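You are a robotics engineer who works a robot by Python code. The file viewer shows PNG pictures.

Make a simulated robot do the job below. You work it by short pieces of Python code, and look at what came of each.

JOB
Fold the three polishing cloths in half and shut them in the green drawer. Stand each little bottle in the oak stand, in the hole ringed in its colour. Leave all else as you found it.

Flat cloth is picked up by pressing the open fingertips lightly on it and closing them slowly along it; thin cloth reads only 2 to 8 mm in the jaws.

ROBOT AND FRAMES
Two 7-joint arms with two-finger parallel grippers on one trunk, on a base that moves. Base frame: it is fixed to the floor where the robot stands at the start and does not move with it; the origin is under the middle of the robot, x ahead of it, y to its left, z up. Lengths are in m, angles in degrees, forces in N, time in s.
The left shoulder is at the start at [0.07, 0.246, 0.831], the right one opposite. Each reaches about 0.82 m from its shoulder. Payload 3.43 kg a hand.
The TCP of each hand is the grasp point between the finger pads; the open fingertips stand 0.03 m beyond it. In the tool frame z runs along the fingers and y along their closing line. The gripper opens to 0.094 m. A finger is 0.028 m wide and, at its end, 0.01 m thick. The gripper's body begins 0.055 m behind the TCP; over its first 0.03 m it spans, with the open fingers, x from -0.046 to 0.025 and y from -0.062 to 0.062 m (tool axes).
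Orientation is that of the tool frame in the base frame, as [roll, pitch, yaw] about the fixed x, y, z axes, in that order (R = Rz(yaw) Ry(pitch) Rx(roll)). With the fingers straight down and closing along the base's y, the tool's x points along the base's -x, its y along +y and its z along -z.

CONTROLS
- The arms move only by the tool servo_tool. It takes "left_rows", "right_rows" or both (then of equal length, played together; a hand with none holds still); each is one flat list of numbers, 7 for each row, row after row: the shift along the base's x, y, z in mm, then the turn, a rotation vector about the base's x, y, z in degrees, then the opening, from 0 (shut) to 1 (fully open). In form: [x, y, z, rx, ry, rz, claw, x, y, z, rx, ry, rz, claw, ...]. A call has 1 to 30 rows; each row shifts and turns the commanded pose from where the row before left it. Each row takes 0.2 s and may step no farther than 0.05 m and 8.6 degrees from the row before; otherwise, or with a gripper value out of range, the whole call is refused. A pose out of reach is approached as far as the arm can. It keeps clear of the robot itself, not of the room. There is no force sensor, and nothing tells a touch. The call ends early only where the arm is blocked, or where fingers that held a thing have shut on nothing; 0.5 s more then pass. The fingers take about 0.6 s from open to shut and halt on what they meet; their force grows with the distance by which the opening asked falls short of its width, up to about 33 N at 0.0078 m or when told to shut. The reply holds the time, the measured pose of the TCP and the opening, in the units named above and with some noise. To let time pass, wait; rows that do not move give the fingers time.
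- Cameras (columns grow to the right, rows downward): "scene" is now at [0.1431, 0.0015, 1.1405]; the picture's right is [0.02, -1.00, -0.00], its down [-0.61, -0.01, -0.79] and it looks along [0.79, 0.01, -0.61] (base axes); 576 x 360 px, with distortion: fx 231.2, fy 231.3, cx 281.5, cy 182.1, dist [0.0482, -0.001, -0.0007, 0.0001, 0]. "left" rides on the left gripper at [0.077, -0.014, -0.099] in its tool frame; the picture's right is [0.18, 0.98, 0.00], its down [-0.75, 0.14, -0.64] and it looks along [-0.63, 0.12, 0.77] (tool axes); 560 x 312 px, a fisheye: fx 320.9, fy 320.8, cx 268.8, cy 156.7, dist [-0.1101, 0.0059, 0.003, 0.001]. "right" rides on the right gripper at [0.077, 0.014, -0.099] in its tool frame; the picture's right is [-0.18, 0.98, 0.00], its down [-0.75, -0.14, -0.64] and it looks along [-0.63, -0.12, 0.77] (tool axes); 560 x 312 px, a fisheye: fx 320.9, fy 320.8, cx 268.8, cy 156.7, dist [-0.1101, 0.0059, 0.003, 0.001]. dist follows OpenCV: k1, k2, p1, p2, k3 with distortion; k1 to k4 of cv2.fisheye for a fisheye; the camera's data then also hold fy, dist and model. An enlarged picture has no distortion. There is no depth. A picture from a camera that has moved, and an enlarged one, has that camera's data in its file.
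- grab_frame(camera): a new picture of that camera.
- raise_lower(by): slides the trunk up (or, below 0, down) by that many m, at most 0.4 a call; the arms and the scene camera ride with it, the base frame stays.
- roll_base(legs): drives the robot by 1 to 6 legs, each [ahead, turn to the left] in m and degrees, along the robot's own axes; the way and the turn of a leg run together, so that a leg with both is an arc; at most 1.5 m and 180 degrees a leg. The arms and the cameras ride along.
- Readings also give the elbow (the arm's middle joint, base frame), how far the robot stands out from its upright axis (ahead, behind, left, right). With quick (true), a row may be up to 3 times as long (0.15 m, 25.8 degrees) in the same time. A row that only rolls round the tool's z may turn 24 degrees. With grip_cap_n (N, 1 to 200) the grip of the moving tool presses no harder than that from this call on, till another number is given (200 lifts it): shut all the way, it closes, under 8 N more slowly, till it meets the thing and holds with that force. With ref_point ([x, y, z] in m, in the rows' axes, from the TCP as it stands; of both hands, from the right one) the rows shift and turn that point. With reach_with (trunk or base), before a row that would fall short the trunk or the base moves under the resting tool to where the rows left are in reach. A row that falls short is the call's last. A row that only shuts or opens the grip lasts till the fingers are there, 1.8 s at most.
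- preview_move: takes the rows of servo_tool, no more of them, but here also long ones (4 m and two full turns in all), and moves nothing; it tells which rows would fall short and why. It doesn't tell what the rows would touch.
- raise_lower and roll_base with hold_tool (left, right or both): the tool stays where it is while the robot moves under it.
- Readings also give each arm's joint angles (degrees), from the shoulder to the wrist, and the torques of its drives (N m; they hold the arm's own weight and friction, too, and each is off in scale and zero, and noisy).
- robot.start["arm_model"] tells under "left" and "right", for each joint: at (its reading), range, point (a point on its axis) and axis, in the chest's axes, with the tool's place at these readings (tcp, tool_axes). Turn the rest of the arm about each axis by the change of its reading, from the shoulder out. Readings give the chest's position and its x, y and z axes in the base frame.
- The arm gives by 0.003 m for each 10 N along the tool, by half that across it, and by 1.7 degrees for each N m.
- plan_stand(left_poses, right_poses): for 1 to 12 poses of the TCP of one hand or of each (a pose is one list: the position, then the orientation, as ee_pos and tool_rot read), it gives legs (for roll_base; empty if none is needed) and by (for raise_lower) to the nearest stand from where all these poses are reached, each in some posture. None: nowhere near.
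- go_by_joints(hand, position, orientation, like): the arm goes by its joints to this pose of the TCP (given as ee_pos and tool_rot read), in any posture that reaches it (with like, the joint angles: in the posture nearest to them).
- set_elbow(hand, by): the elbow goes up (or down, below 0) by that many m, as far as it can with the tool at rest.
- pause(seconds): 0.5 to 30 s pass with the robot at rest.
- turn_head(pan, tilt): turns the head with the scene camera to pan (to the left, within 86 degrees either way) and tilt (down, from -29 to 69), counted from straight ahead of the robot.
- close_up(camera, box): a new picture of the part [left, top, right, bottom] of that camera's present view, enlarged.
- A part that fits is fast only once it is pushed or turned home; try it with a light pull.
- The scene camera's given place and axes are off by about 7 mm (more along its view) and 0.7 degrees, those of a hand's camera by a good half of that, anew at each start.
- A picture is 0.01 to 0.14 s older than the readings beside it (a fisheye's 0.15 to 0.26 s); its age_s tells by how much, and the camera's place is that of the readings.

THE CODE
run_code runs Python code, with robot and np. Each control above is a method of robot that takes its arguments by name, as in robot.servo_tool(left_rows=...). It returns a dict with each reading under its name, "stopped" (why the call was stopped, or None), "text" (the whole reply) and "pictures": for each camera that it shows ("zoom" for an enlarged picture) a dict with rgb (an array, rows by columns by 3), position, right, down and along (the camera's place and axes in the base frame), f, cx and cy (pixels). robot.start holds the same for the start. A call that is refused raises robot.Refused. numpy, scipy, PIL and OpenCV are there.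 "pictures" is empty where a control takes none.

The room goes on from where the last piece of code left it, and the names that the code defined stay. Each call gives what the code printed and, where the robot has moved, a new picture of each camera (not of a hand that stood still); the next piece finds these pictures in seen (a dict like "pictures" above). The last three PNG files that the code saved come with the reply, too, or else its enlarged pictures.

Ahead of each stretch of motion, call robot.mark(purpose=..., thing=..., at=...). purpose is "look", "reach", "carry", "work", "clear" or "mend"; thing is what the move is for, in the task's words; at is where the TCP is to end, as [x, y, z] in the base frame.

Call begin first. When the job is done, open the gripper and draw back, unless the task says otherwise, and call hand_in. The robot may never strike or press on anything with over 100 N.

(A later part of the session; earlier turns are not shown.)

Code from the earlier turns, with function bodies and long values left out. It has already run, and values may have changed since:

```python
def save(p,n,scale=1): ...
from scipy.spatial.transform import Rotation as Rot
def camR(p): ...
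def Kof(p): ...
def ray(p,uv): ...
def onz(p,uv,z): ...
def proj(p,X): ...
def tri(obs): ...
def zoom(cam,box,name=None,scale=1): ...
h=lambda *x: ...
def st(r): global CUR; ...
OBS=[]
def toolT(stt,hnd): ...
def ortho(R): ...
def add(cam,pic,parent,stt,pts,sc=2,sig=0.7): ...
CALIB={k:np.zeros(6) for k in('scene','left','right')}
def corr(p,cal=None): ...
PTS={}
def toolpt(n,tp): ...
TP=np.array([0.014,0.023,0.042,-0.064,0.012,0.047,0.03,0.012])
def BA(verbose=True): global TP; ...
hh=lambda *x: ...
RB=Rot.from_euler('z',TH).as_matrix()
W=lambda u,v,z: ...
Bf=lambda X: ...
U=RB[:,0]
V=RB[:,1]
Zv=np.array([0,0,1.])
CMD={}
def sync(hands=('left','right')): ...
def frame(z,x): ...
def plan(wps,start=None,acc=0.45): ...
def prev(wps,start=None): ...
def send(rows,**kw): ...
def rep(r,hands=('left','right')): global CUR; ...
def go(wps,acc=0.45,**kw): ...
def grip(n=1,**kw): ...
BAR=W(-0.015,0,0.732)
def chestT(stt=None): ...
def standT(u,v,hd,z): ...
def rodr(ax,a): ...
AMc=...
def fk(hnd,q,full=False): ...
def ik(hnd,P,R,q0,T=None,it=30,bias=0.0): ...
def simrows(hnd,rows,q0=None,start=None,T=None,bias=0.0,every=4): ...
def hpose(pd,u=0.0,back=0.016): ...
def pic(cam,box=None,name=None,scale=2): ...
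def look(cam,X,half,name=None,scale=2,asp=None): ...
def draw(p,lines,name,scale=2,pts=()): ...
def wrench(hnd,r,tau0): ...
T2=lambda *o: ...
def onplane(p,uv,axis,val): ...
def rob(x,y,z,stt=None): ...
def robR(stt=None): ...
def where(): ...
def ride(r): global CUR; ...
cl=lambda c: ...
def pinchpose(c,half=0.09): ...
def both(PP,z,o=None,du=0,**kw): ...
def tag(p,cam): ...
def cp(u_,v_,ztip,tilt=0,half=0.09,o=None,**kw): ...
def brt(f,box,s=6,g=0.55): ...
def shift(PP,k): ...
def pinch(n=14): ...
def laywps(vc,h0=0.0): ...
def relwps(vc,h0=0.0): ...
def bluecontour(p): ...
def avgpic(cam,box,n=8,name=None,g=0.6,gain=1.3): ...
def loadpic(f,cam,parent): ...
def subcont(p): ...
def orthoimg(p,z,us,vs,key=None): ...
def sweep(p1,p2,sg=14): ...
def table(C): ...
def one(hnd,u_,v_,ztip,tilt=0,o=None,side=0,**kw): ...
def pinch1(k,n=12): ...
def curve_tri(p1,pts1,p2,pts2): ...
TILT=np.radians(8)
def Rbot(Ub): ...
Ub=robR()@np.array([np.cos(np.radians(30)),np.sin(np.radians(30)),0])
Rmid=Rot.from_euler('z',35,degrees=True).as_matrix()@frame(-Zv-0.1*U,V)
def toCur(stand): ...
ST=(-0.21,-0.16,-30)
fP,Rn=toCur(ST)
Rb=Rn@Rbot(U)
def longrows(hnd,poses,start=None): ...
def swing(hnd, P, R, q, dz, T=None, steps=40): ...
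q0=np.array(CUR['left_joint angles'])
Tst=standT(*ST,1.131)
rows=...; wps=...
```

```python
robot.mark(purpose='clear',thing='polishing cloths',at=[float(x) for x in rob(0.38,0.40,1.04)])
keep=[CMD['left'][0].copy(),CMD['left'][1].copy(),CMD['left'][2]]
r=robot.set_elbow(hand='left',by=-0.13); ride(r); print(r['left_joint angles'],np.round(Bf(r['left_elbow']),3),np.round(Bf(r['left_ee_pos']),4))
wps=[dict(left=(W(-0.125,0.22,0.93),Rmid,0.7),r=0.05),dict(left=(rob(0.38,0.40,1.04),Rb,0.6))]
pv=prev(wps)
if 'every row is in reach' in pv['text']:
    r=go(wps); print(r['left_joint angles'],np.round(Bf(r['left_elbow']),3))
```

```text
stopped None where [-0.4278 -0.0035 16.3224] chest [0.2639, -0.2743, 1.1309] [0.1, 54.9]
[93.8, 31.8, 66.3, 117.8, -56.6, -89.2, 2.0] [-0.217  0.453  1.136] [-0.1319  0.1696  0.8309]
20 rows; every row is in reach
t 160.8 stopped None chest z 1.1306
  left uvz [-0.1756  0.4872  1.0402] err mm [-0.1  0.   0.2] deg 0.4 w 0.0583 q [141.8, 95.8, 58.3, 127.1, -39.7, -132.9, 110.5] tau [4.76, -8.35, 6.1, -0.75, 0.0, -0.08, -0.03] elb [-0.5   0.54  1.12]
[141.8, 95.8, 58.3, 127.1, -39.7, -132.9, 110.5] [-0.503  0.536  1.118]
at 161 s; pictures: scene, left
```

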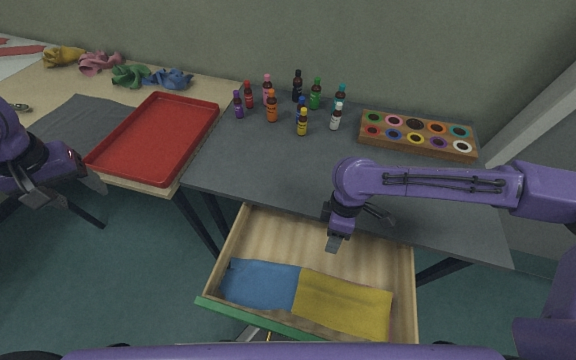

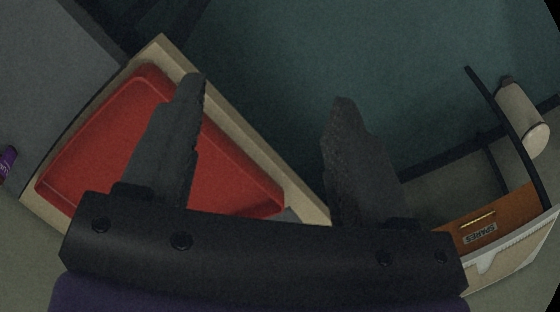

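```python
p3=look('scene',W(-0.17,0.0,0.73),110,'a.png')
pB1=look('scene',W(0.40,0.21,0.91),65,'b.png')
print(CUR['stands out'])
```

```text
[0.45, 0.27, 0.6, 0.52]
at 161 s; pictures: a.png, b.png
```

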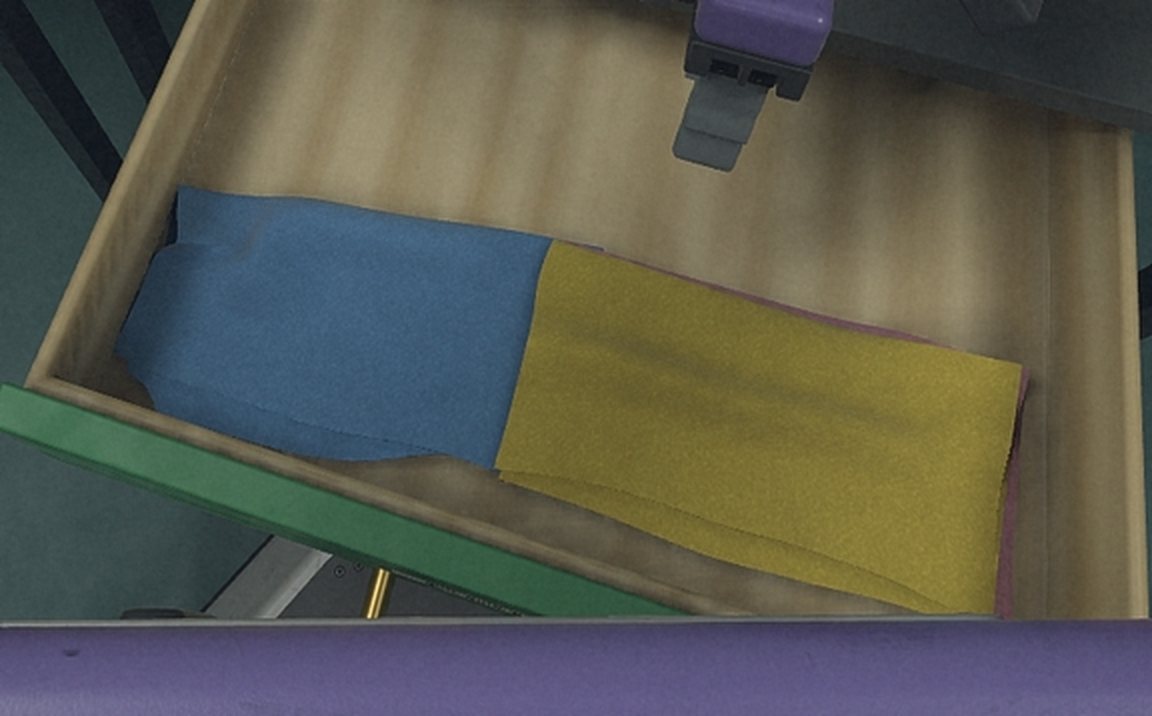

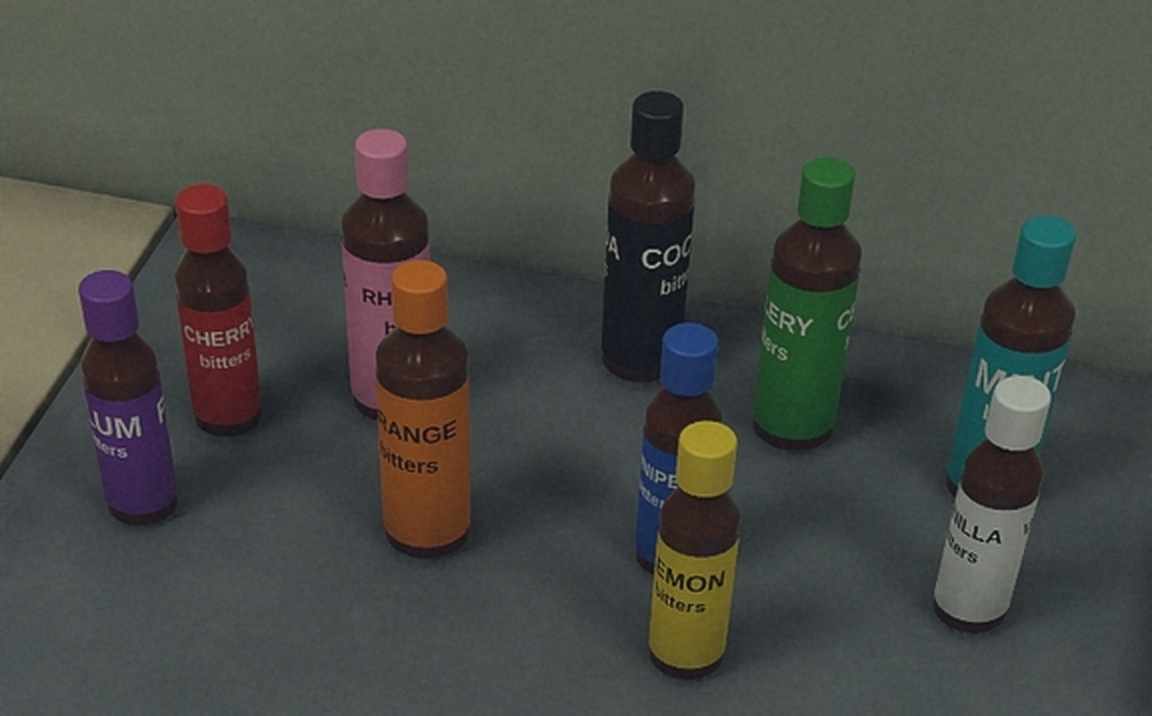

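```python
capB1=dict(purple=(106,285),red=(202,198),pink=(381,142),orange=(420,276),black=(657,104),green=(829,170),blue=(690,337),yellow=(708,437),teal=(1048,230),white=(1022,392))
for c,uv in capB1.items(): print(c,np.round(onplane(pB1,hh(*uv),2,PTS['B_'+c][2]),4),np.round(Bf(PTS['B_'+c]),4))
robot.mark(purpose='reach',thing='green drawer',at=[float(x) for x in hpose(65,-0.303)[0]])
r=robot.roll_base(legs=[[-0.15,-33]]); ride(r)
```

```text
purple [0.3304 0.3803 0.9528] [0.3308 0.3811 0.9528]
red [0.3972 0.3667 0.952 ] [0.3977 0.3668 0.952 ]
pink [0.4302 0.3011 0.9684] [0.4305 0.3015 0.9684]
orange [0.3472 0.2585 0.9693] [0.348  0.2593 0.9693]
black [0.49   0.2023 0.9681] [0.4914 0.2021 0.9681]
green [0.4638 0.1257 0.9678] [0.4635 0.126  0.9678]
blue [0.364  0.1574 0.9523] [0.3638 0.1575 0.9523]
yellow [0.3079 0.1375 0.9524] [0.3076 0.1378 0.9524]
teal [0.4458 0.037  0.969 ] [0.4453 0.0377 0.969 ]
white [0.3662 0.0323 0.9528] [0.3663 0.0325 0.9528]
stopped None where [ -0.5678  -0.001  -16.0776] chest [0.1205, -0.3058, 1.1306] [0.1, 54.9]
at 163 s; pictures: scene, right, left
```

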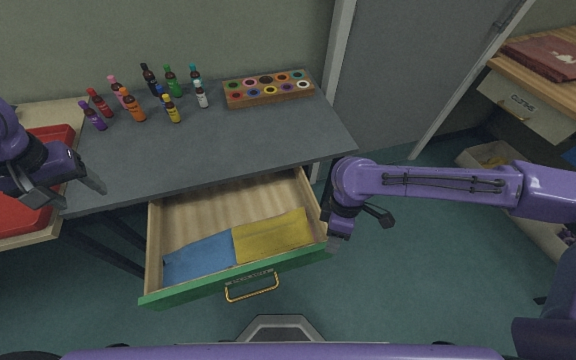

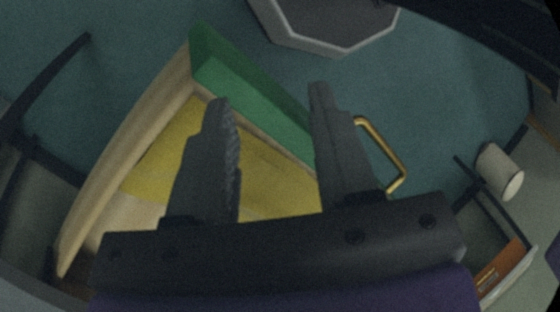

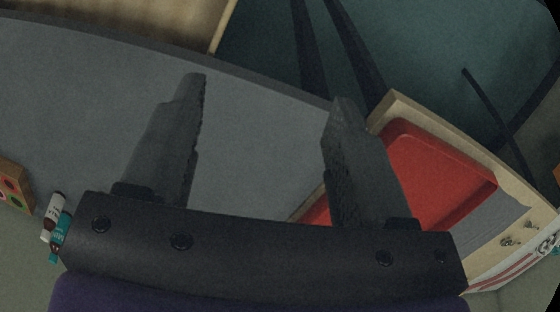

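```python
ph=look('scene',BAR-0.303*U,50,None)
Bq=Bf(BAR)
draw(corr(ph),[[W(Bq[0]-0.303,-0.065,Bq[2]),W(Bq[0]-0.303,0.065,Bq[2])]],'a.png')
print(np.round(Bf(CMD['right'][0]),3),np.round(RB.T@CMD['right'][1],2),CUR['right_joint angles'],Bq)
P1,R1=hpose(70,-0.303,back=0.06); P2,R2=hpose(63,-0.303)
wpsA=[dict(right=(W(-0.345,-0.06,0.885),R1,0.42),r=0.05),dict(right=(P1,R1,0.42),r=0.02),dict(right=(P2,R2,0.42),v=0.02)]
rows,cur=plan(wpsA); q=simrows('right',rows['right'],every=3); pv=prev(wpsA)
```

```text
[-0.278 -0.225  0.88 ] [[-0.54 -0.81 -0.22]
 [-0.84  0.52  0.14]
 [ 0.    0.26 -0.97]] [96.7, 50.1, 71.2, 124.7, -51.7, -91.5, 24.4] [-0.015  0.     0.732]
0 [-0.28 -0.22  0.88] [ 97.  50.  71. 126. -53. -91.  25.] 0.0 [-0.43 -0.51  1.15]
3 [-0.31 -0.15  0.88] [ 98.  38.  71. 137. -71. -88.  37.] 0.0 [-0.38 -0.48  1.15]
6 [-0.34 -0.07  0.88] [100.  14.  70. 141. -85. -94.  55.] 0.0 [-0.31 -0.38  1.17]
9 [-0.34 -0.    0.79] [  88.   -6.   60.  124. -100.  -93.   62.] 0.0 [-0.29 -0.29  1.11]
12 [-0.33  0.    0.75] [  84.  -10.   53.  118. -111.  -93.   66.] 0.0 [-0.29 -0.26  1.08]
13 rows; right hand would fall short: row 8, 9, 10, 11, 12, 13 (row 8: the arm would meet the robot's body; short by 0.022 m and 2.0 degrees; another posture of the arm reaches the last pose; with reach_with the robot looks for a place from which the rows are in reach)
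at 163 s; pictures: scene, a.png
```

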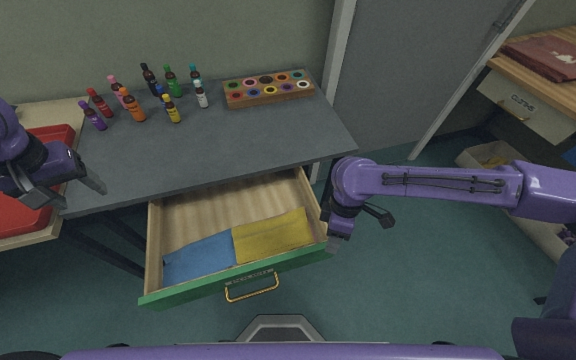

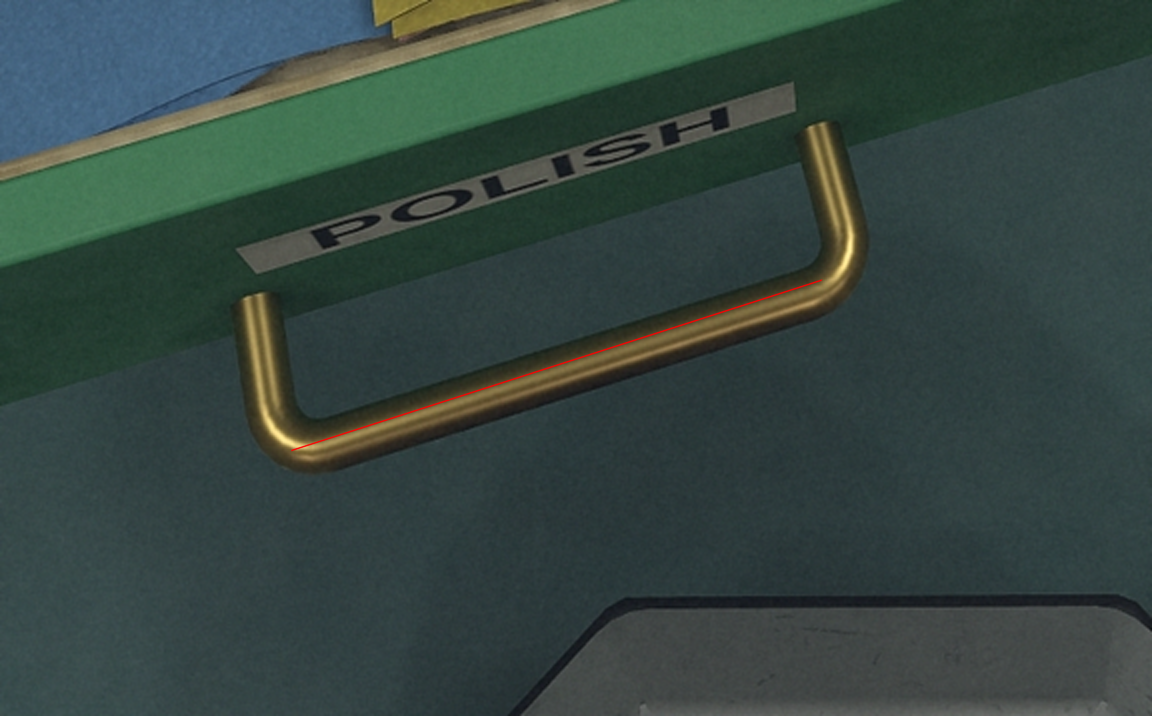

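```python
print(onplane(ph,hh(560,372),2,0.732))
def hp(pd,u,back=0.016,v=0.0):
    P,R=hpose(pd,u,back); return P+v*V,R
u0=-0.305
for v0 in (0,-0.025):
  for (pa,pb,pc) in ((85,76,66),(80,72,65),(75,70,63)):
    Ra=hpose(pa,0)[1]; P1,R1=hp(pb,u0,0.055,v0); P2,R2=hp(pc,u0,0.016,v0)
    w=[dict(right=(W(-0.345,-0.13,0.865),Ra,0.4),r=0.04),dict(right=(P1,R1,0.4),r=0.02),dict(right=(P2,R2,0.4),v=0.02)]
    print(v0,pa,pb,pc,end=' '); prev(w)
```

```text
[-0.3196  0.0031  0.732 ]
0 85 76 66 13 rows; right hand would fall short: row 11, 12, 13 (row 11: the arm would meet the robot's body; short by 0.01 m and 2.0 degrees; another posture of the arm reaches the last pose; with reach_with the robot looks for a place from which the rows are in reach)
0 80 72 65 13 rows; right hand would fall short: row 10, 11, 12, 13 (row 10: the arm would meet the robot's body; short by 0.021 m and 1.0 degrees; another posture of the arm reaches the last pose; with reach_with the robot looks for a place from which the rows are in reach)
0 75 70 63 13 rows; right hand would fall short: row 6, 10, 11, 12, 13 (row 6: joint 4 at its end (1 is at the shoulder); short by 0.007 m and 2.0 degrees; another posture of the arm reaches the last pose; with reach_with the robot looks for a place from which the rows are in reach)
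-0.025 85 76 66 12 rows; every row is in reach
-0.025 80 72 65 12 rows; right hand would fall short: row 10, 11, 12 (row 10: the arm would meet the robot's body; short by 0.02 m and 3.0 degrees; another posture of the arm reaches the last pose; with reach_with the robot looks for a place from which the rows are in reach)
-0.025 75 70 63 13 rows; right hand would fall short: row 7 (row 7: joint 4 at its end (1 is at the shoulder); short by 0.017 m and 5.0 degrees; another posture of the arm reaches the last pose; with reach_with the robot looks for a place from which the rows are in reach)
at 163 s; pictures: scene
```

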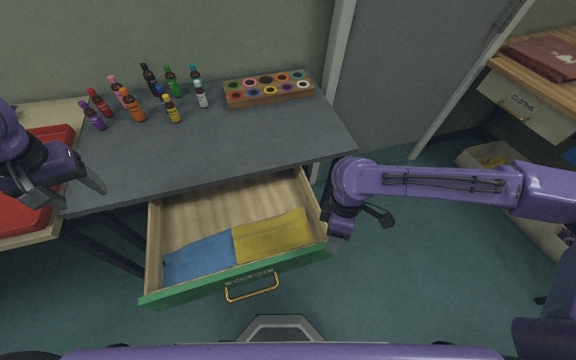

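```python
v0=-0.025; u0=-0.3046
Ra=hpose(85,0)[1]; P1,R1=hp(76,u0,0.055,v0); P2,R2=hp(66,u0,0.016,v0)
wA=[dict(right=(W(-0.345,-0.13,0.865),Ra,0.36),r=0.04),dict(right=(P1,R1,0.35),r=0.02),dict(right=(P2,R2,0.35),v=0.02)]
rows,_=plan(wA)
P,R,o=CMD['right']; P=P.copy()
for r_ in rows['right']:
    P=P+r_[:3]/1000; R=Rot.from_rotvec(np.radians(r_[3:6])).as_matrix()@R; hw=r_[6]*0.047
    tips=[Bf(P+R@[x,y,0.032]) for x in(-0.014,0.014) for y in(-hw-0.01,hw+0.01)]; body=[Bf(P+R@[x,y,-0.055]) for x in(-0.046,0.025) for y in(-0.062,0.062)]
    print(np.round(Bf(P),3),'tip',np.round(max(tips,key=lambda t:t[0]),3),'body',np.round(max(body,key=lambda t:t[0]),3))
pv=prev(wA+[dict(right=(*hp(60,-0.24,0.016,v0),0.0)),dict(right=(*hp(46,-0.09,0.016,v0),0.0)),dict(right=(*hp(45,0.008,0.016,v0),0.0))])
```

```text
[-0.281 -0.221  0.88 ] tip [-0.257 -0.219  0.842] body [-0.194 -0.219  0.918]
[-0.29  -0.208  0.878] tip [-0.264 -0.205  0.841] body [-0.205 -0.2    0.92 ]
[-0.303 -0.19   0.875] tip [-0.276 -0.184  0.84 ] body [-0.223 -0.172  0.922]
[-0.316 -0.171  0.872] tip [-0.288 -0.163  0.838] body [-0.242 -0.143  0.924]
[-0.33  -0.152  0.869] tip [-0.3   -0.141  0.837] body [-0.263 -0.115  0.925]
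[-0.341 -0.126  0.859] tip [-0.311 -0.113  0.83 ] body [-0.283 -0.082  0.92 ]
[-0.34  -0.09   0.835] tip [-0.309 -0.076  0.807] body [-0.287 -0.044  0.898]
[-0.336 -0.055  0.808] tip [-0.304 -0.041  0.782] body [-0.286 -0.009  0.875]
[-0.333 -0.031  0.788] tip [-0.3   -0.017  0.764] body [-0.286  0.015  0.857]
[-0.33  -0.025  0.77 ] tip [-0.295 -0.011  0.748] body [-0.288  0.021  0.842]
[-0.327 -0.025  0.753] tip [-0.291 -0.011  0.733] body [-0.291  0.021  0.827]
[-0.326 -0.025  0.747] tip [-0.289 -0.039  0.728] body [-0.292  0.021  0.822]
20 rows; every row is in reach
at 163 s; pictures: scene
```

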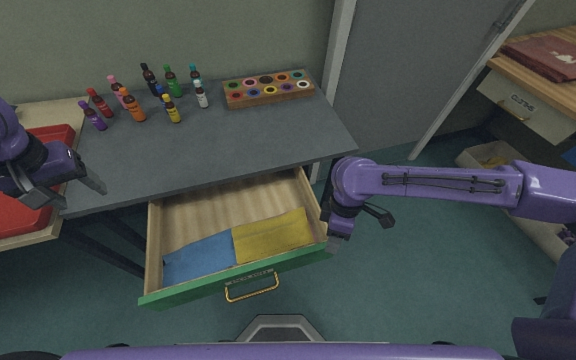

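```python
robot.mark(purpose='reach',thing='green drawer handle',at=[float(x) for x in P2])
r=go(wA)
r=grip(right=0.0)
ph=look('scene',BAR-0.303*U,70,'a.png')
```

```text
t 166.1 stopped None chest z 1.1308
  right uvz [-0.3264 -0.0244  0.7469] err mm [-0.3  0.6  0.3] deg 0.1 w 0.0338 q [78.8, -0.2, 55.4, 121.8, -112.7, -95.7, 60.2] tau [9.93, -2.09, 6.96, 3.15, -0.38, -0.31, 0.01] elb [-0.3  -0.31  1.06]
t 166.6 stopped None chest z 1.1309
  right uvz [-0.3246 -0.0245  0.7476] err mm [1.5 0.5 1. ] deg 0.5 w 0.0115 q [78.9, -0.2, 55.4, 121.8, -112.8, -95.8, 60.1] tau [8.85, -2.4, 6.52, 4.38, 0.42, 0.77, 0.09] elb [-0.3  -0.31  1.06]
at 167 s; pictures: scene, right, a.png
```

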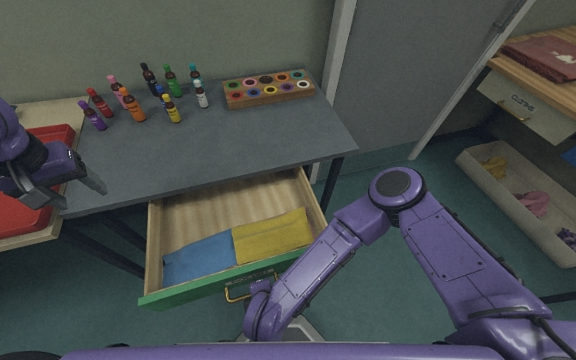

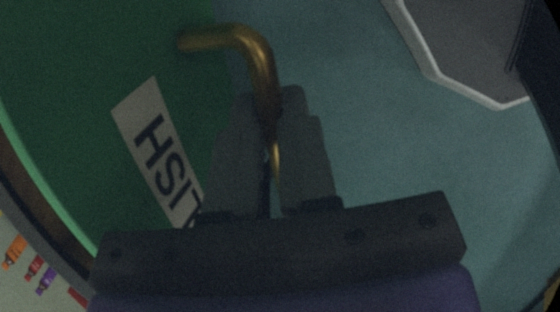

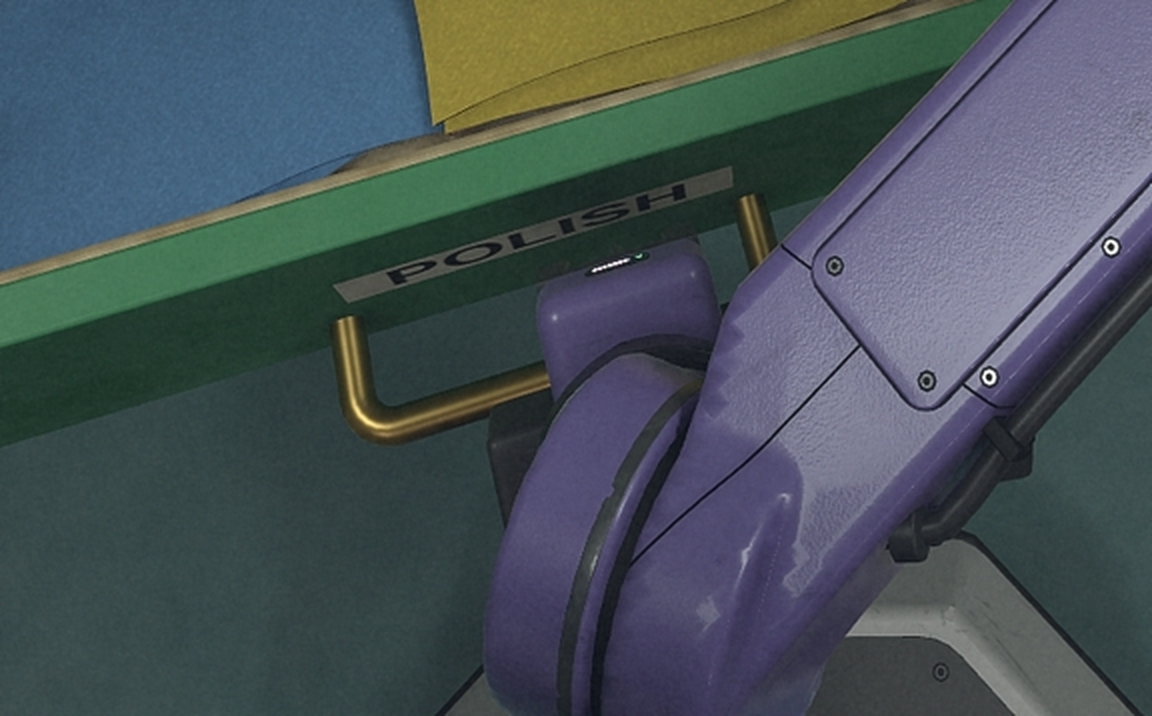

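```python
Pe,Re=hp(45,0.010,0.016,v0)
robot.mark(purpose='work',thing='green drawer',at=[float(x) for x in hp(45,0.0,0.016,v0)[0]])
w=[dict(right=(*hp(60,-0.24,0.016,v0),0.0),v=0.028,r=0.02),dict(right=(*hp(46,-0.09,0.016,v0),0.0),v=0.028,r=0.02),dict(right=(*hp(45,-0.015,0.016,v0),0.0),v=0.022,r=0.005),dict(right=(Pe,Re,0.0),v=0.007)]
r=go(w,acc=0.3)
print('shut TCP would be',np.round(Bf(hp(45,0.0,0.016,v0)[0]),4))
ph=look('scene',BAR,110,'a.png')
```

```text
t 170.5 stopped None chest z 1.1319
  right uvz [-0.025  -0.0245  0.743 ] err mm [-8.6  0.5 -0.3] deg 1.1 w 0.0119 q [79.4, -8.6, 56.2, 71.2, -129.0, -59.8, 26.7] tau [25.22, -0.3, 11.25, -6.07, -3.09, -0.64, 0.18] elb [-0.29 -0.27  1.06]
shut TCP would be [-0.0263 -0.025   0.7433]
at 170 s; pictures: scene, right, a.png
```

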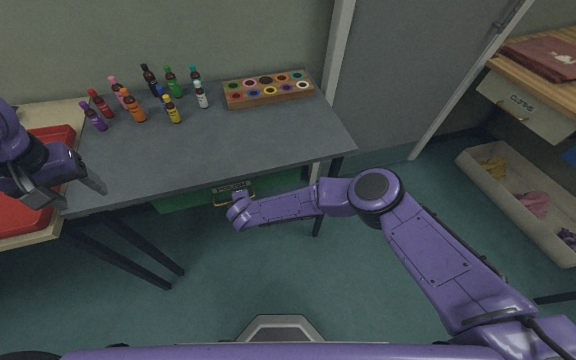

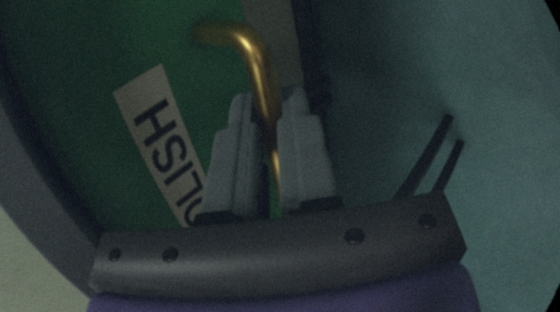

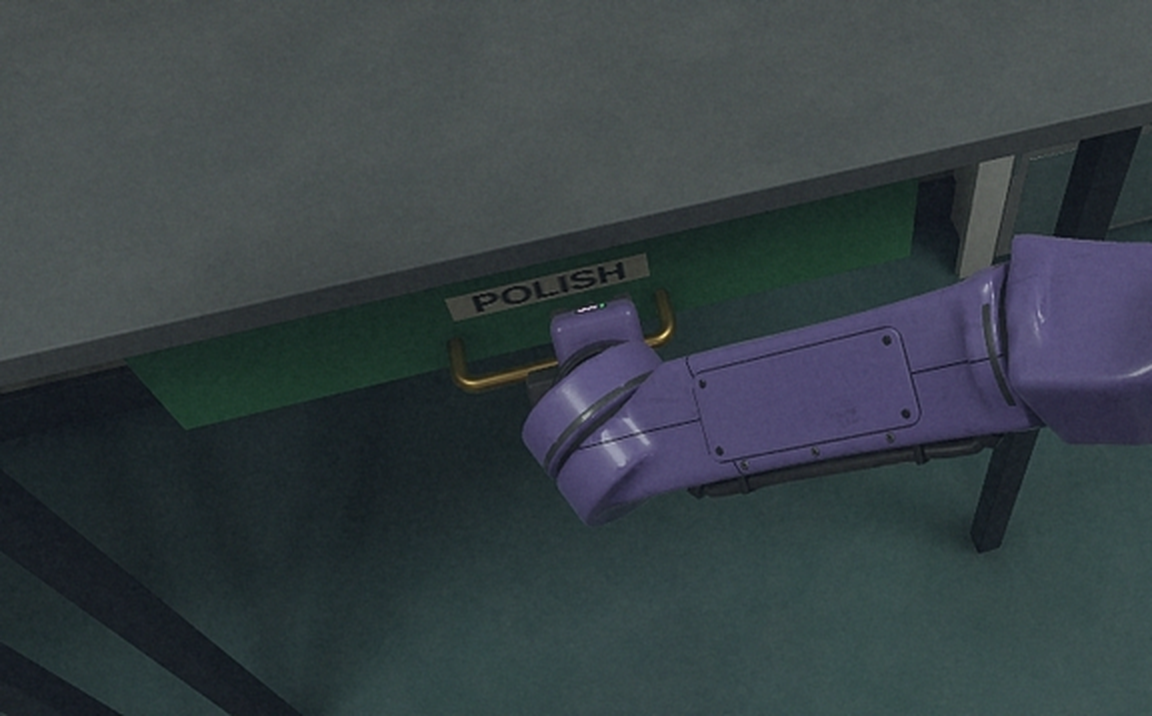

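```python
ph=look('scene',BAR,35,None)
draw(ph,[[W(Bq[0],-0.065,Bq[2]),W(Bq[0],0.065,Bq[2])],[W(Bq[0]-0.005,-0.065,Bq[2]),W(Bq[0]-0.005,0.065,Bq[2])]],'a.png')
```

```text
at 170 s; pictures: a.png
```

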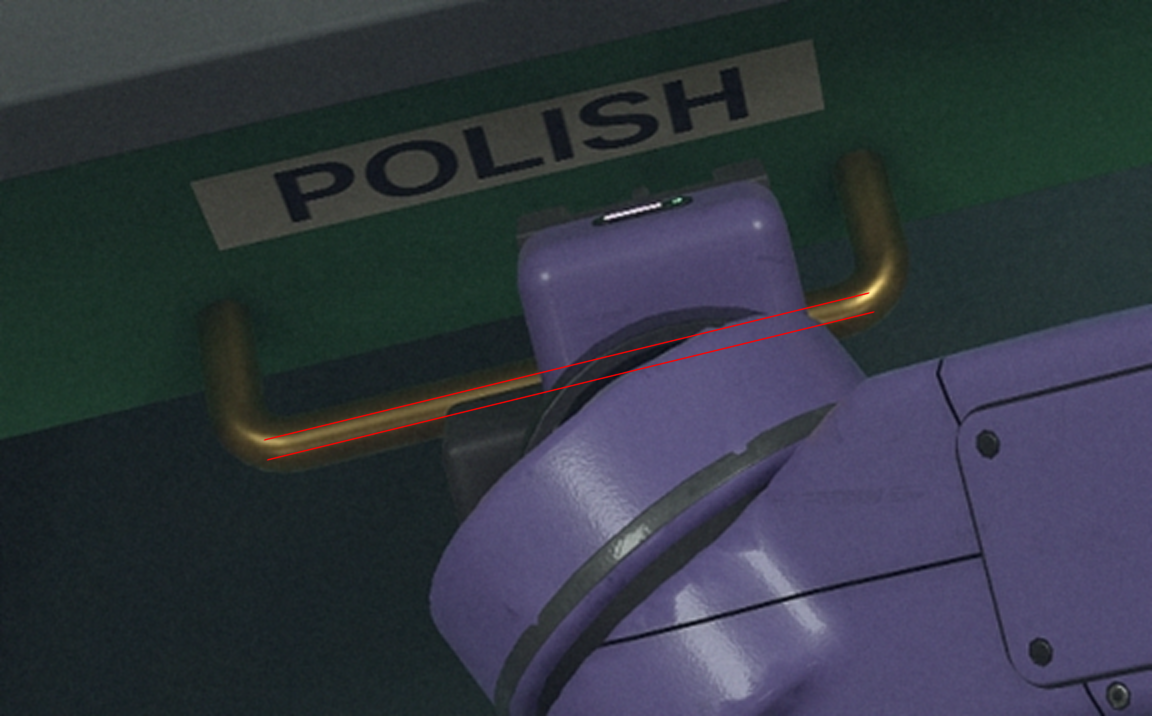

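```python
r=go([dict(right=(*hp(45,0.014,0.016,v0),0.0),v=0.005)])
```

```text
t 171.2 stopped None chest z 1.1319
  right uvz [-0.0248 -0.0244  0.743 ] err mm [-12.5   0.6  -0.3] deg 1.3 w 0.0119 q [79.4, -8.8, 56.2, 70.8, -128.5, -59.6, 26.2] tau [29.24, 0.49, 12.75, -10.11, -4.03, -0.78, 0.12] elb [-0.29 -0.27  1.06]
at 171 s; pictures: scene
```

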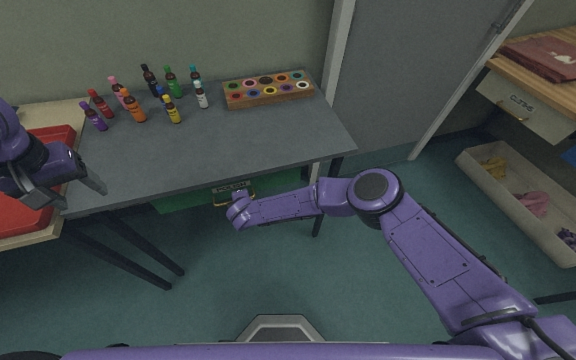

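```python
Rr=robR(); fw=Rr[:,0]; lf=Rr[:,1]
pk=np.radians(70); Rpark=frame(fw*np.cos(pk)-Zv*np.sin(pk),-lf); Ppark=rob(0.36,-0.27,0.93)
w=[dict(right=(*hp(45,0.001,0.016,v0),0.0),v=0.014),dict(right=(*hp(45,0.001,0.016,v0),0.36),g=0.18),dict(right=(*hp(46,0.0,0.06,v0),0.36),r=0.02,v=0.03),dict(right=(Ppark,Rpark,0.5))]
rows,_=plan(w); print(np.round(rows['right'][:8],2)); q=simrows('right',rows['right'],every=4); pv=prev(w)
for k,uv in dict(tab=(478,72),tab2=(576,160),bin=(455,160),bin2=(576,268)).items():
    print(k,np.round(onplane(tag(seen['scene'],'scene'),np.array(uv,float),2,0.75 if 'tab' in k else 0.2),2))
```

```text
[[ -8.84  -1.89   0.     0.     0.     0.     0.  ]
 [ -3.87  -0.83   0.     0.     0.     0.     0.1 ]
 [  0.     0.     0.     0.     0.     0.     0.28]
 [-10.92  -2.34  11.34  -0.07   0.35  -0.     0.36]
 [-19.55  -9.16  20.07  -0.14   0.9   -0.23   0.36]
 [-16.73 -32.98  15.98  -0.16   2.14  -1.36   0.37]
 [-16.69 -38.3   15.69  -0.17   2.43  -1.61   0.39]
 [-16.69 -38.3   15.69  -0.17   2.43  -1.61   0.4 ]]
0 [-0.02 -0.03  0.74] [  79.   -9.   56.   70. -130.  -60.   27.] 0.0 [-0.3  -0.27  1.06]
4 [-0.06 -0.03  0.77] [  84.   -4.   58.   85. -127.  -68.   32.] 0.0 [-0.29 -0.3   1.09]
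8 [-0.15 -0.16  0.84] [  99.   25.   57.  121. -116.  -74.   35.] 0.0 [-0.34 -0.43  1.16]
12 [-0.25 -0.3   0.9 ] [120.  63.  47. 143. -99. -76.  14.] 0.0 [-0.51 -0.54  1.19]
15 [-0.3  -0.36  0.93] [131.  89.  44. 144. -85. -91.  -2.] 0.032 [-0.63 -0.55  1.13]
16 rows; right hand would fall short: row 14, 15, 16 (row 14: joint 4 at its end (1 is at the shoulder); short by 0.04 m and 2.0 degrees; the last pose is in reach with the trunk moved by 0.1 m; with reach_with the robot looks for a place from which the rows are in reach)
tab [ 0.38 -1.34  0.75]
tab2 [-0.2  -1.23  0.75]
bin [ 0.22 -1.48  0.2 ]
bin2 [-0.53 -1.53  0.2 ]
at 171 s; pictures: scene
```

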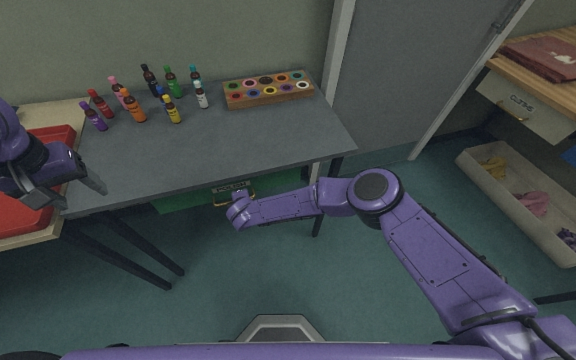

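```python
pk=np.radians(75); Rpark=frame(fw*np.cos(pk)-Zv*np.sin(pk),-lf); Ppark=rob(0.42,-0.27,0.92)
w=[dict(right=(*hp(45,0.002,0.016,v0),0.0),v=0.014),dict(right=(*hp(45,0.002,0.016,v0),0.36),g=0.12),dict(right=(*hp(46,0.0,0.06,v0),0.36),r=0.02,v=0.02),dict(right=(Ppark,Rpark,0.5))]
rows,_=plan(w); print(np.round(rows['right'][:8],2)); pv=prev(w)
if 'every row is in reach' in pv['text']:
    robot.mark(purpose='clear',thing='green drawer',at=[float(x) for x in Ppark])
    r=go(w)
    ph=look('scene',BAR,35,None)
    draw(ph,[[W(Bq[0],-0.065,Bq[2]),W(Bq[0],0.065,Bq[2])],[W(Bq[0]-0.005,-0.065,Bq[2]),W(Bq[0]-0.005,0.065,Bq[2])]],'a.png')
```

```text
[[ -8.34  -1.78   0.     0.     0.     0.     0.  ]
 [ -3.4   -0.73   0.     0.     0.     0.     0.08]
 [  0.     0.     0.     0.     0.     0.     0.2 ]
 [  0.     0.     0.     0.     0.     0.     0.31]
 [ -7.56  -1.62   7.61  -0.05   0.23  -0.     0.36]
 [-13.27  -3.07  13.37  -0.09   0.43  -0.01   0.36]
 [-11.63 -10.06  12.53  -0.1    0.9   -0.33   0.36]
 [ -9.7  -30.33  12.85  -0.17   2.32  -1.24   0.37]]
18 rows; every row is in reach
t 175.7 stopped None chest z 1.1302
  right uvz [-0.2392 -0.3763  0.9191] err mm [-0.1  0.4 -0.9] deg 0.3 w 0.0479 q [125.4, 73.8, 47.6, 132.7, -77.8, -82.7, -7.6] tau [10.65, -4.81, 8.37, -0.22, -0.11, -0.01, 0.05] elb [-0.56 -0.55  1.17]
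at 176 s; pictures: scene, right, left, a.png
```

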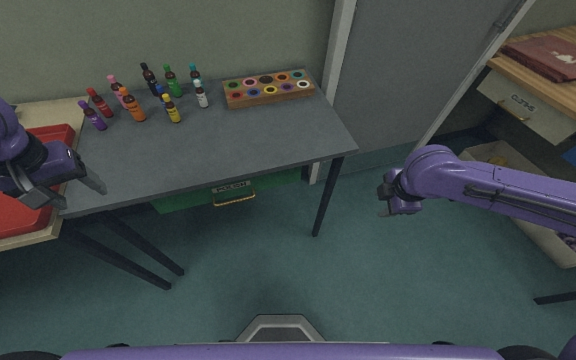

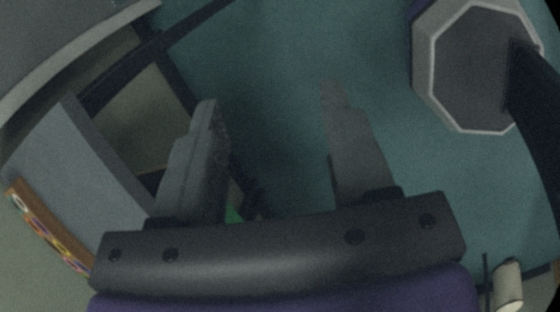

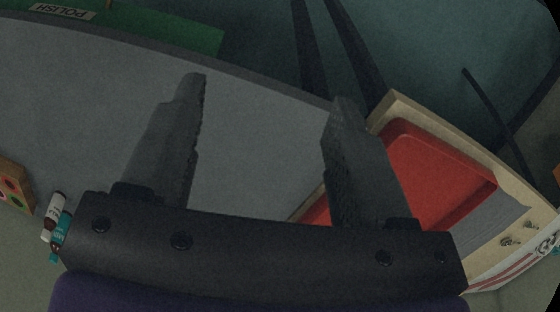

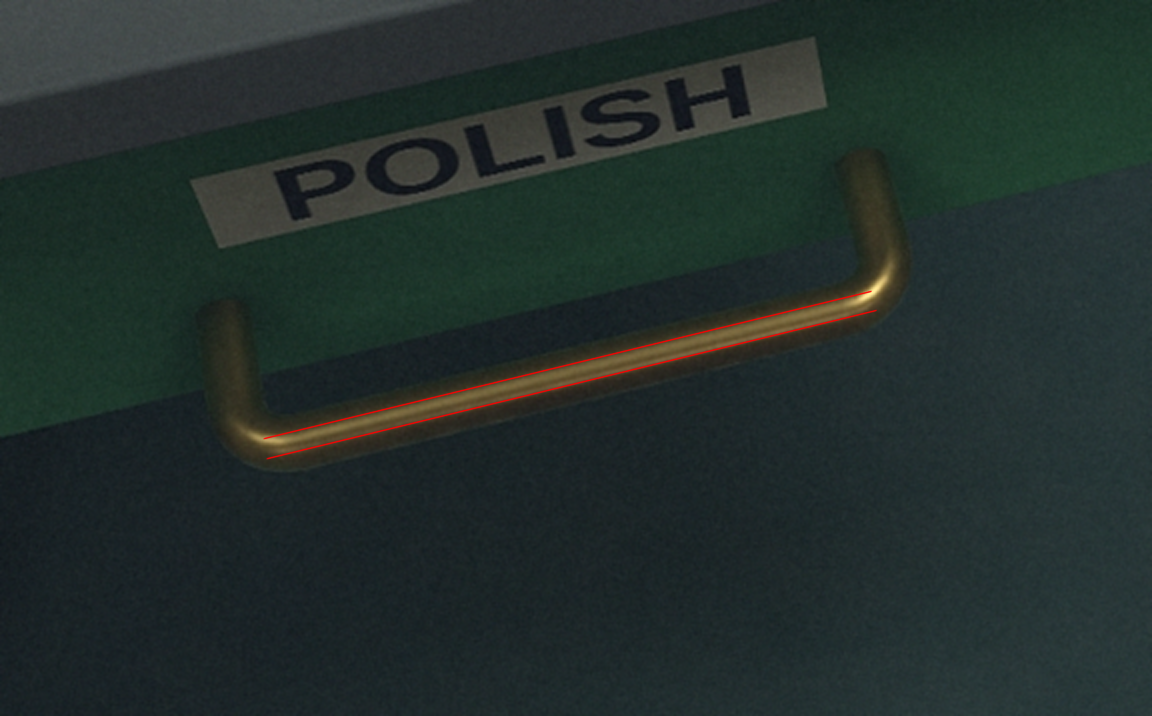

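```python
sc=pic('scene'); print('leg',np.round(onplane(sc,np.array([315.5,236.]),2,0.0),3))
pB2=look('scene',W(0.40,0.21,0.91),72,'a.png')
pH2=look('scene',W(0.39,-0.23,0.883),52,'b.png')
print(len(OBS),sorted({(o['cam'],id(o['pic'])%1000) for o in OBS}))
print({k:np.round(v,4) for k,v in CALIB.items()},TP)
```

```text
leg [ 0.037 -0.419  0.   ]
195 [('left', 96), ('left', 256), ('left', 432), ('left', 440), ('left', 536), ('left', 688), ('left', 992), ('right', 176), ('right', 264), ('right', 472), ('right', 512), ('right', 760), ('scene', 88), ('scene', 96), ('scene', 392), ('scene', 416), ('scene', 560), ('scene', 624), ('scene', 640), ('scene', 696), ('scene', 752), ('scene', 928), ('scene', 944)]
{'scene': array([-0.0028, -0.0046, -0.0105,  0.0005,  0.0107,  0.002 ]), 'left': array([-0.0009, -0.0021,  0.0044,  0.0083,  0.0079,  0.0024]), 'right': array([-0.0018, -0.0017, -0.0039,  0.0074, -0.0006,  0.0025])} [ 0.0236  0.0216  0.0393 -0.0614  0.0132  0.0475  0.0318  0.0135]
at 176 s; pictures: a.png, b.png
```

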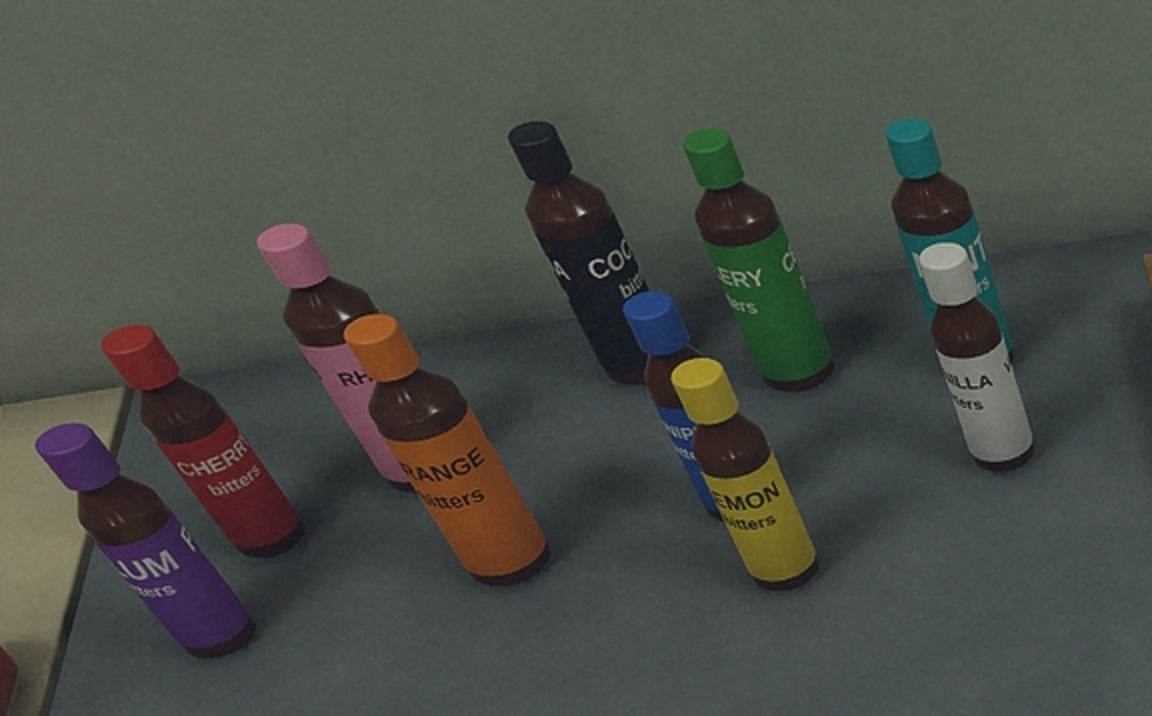

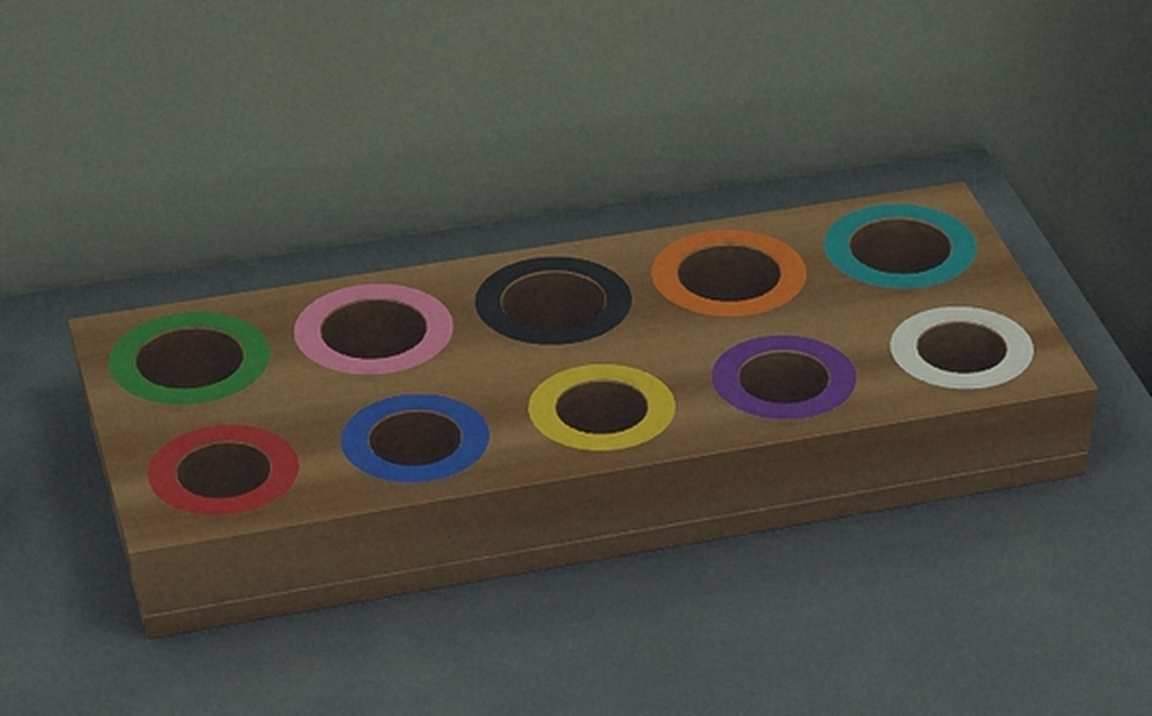

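```python
capB2=dict(purple=(65,438),red=(128,340),pink=(284,238),orange=(371,329),black=(533,133),green=(707,141),blue=(648,305),yellow=(698,373),teal=(910,130),white=(944,256))
holH2=dict(green=(190,358),pink=(374,328),black=(553,300),orange=(729,273),teal=(900,246),red=(223,469),blue=(415,437),yellow=(601,407),purple=(784,377),white=(961,347))
for c in capB2: print(c,T2((pB1,capB1[c]),(pB2,capB2[c])),np.round(onplane(pH2,hh(*holH2[c]),2,0.883)-Bf(PTS['H_'+c]),4))
robot.mark(purpose='reach',thing='little bottles',at=[float(x) for x in W(0.32,0.0,1.04)])
r=robot.roll_base(legs=[[0.39,-14]]); ride(r)
r=robot.turn_head(pan=42,tilt=48); ride(r)
```

```text
purple (array([0.3315, 0.381 , 0.952 ]), array([0.0001, 0.0001])) [-0.0012  0.0004  0.0002]
red (array([0.4003, 0.3687, 0.9498]), array([0.0005, 0.0005])) [-0.0015  0.0006  0.0002]
pink (array([0.4377, 0.3041, 0.9636]), array([0.0003, 0.0003])) [-0.0019  0.0005  0.0002]
orange (array([0.3478, 0.2591, 0.9687]), array([0.0004, 0.0004])) [-0.0022  0.0011  0.0002]
black (array([0.4951, 0.2033, 0.9653]), array([0.0001, 0.0001])) [-0.0015  0.0007  0.0002]
green (array([0.4683, 0.1266, 0.9647]), array([0.0005, 0.0005])) [-0.0024  0.0002  0.0003]
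blue (array([0.3675, 0.1583, 0.9496]), array([0.0003, 0.0003])) [-0.0016  0.0003  0.0002]
yellow (array([0.3121, 0.1384, 0.949 ]), array([0.0003, 0.0003])) [-0.0018  0.001   0.0002]
teal (array([0.4543, 0.037 , 0.9638]), array([0.0001, 0.0001])) [-0.0009  0.0009  0.0002]
white (array([0.3706, 0.0324, 0.9496]), array([0.0002, 0.0002])) [-0.0008  0.0006  0.0002]
stopped None where [ -0.2174  -0.1531 -29.9776] chest [0.5009, -0.3791, 1.1302] [0.1, 54.9]
stopped None where [ -0.2174  -0.1531 -29.9776] chest [0.5, -0.3787, 1.1302] [41.9, 48.0]
at 180 s; pictures: scene, right, left
```

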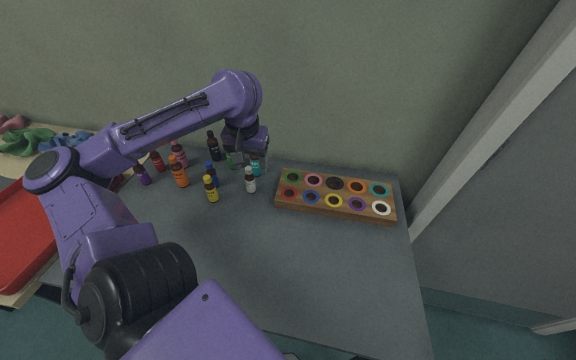

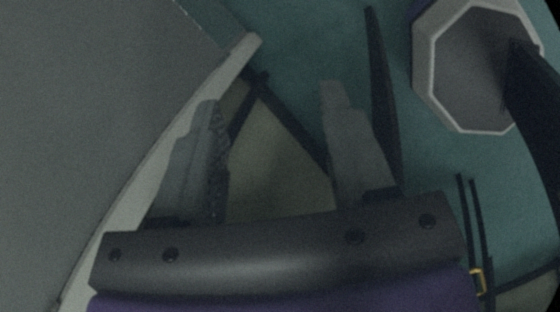

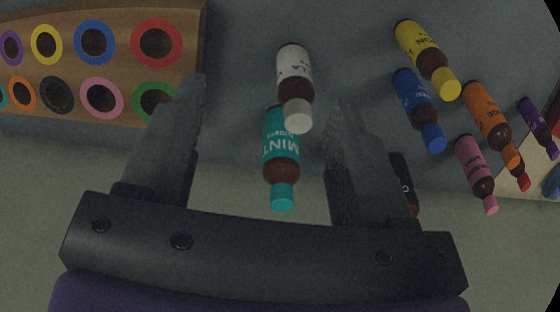

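```python
pB3=look('scene',W(0.40,0.21,0.91),70,'a.png')
pH3=look('scene',W(0.39,-0.23,0.883),66,'b.png')
pL1=pic('left',[0,0,220,130],'c.png')
print(pL1['rgb'].shape,pL1['f'])
```

```text
(560, 560, 3) 365.1
at 180 s; pictures: a.png, b.png, c.png
```

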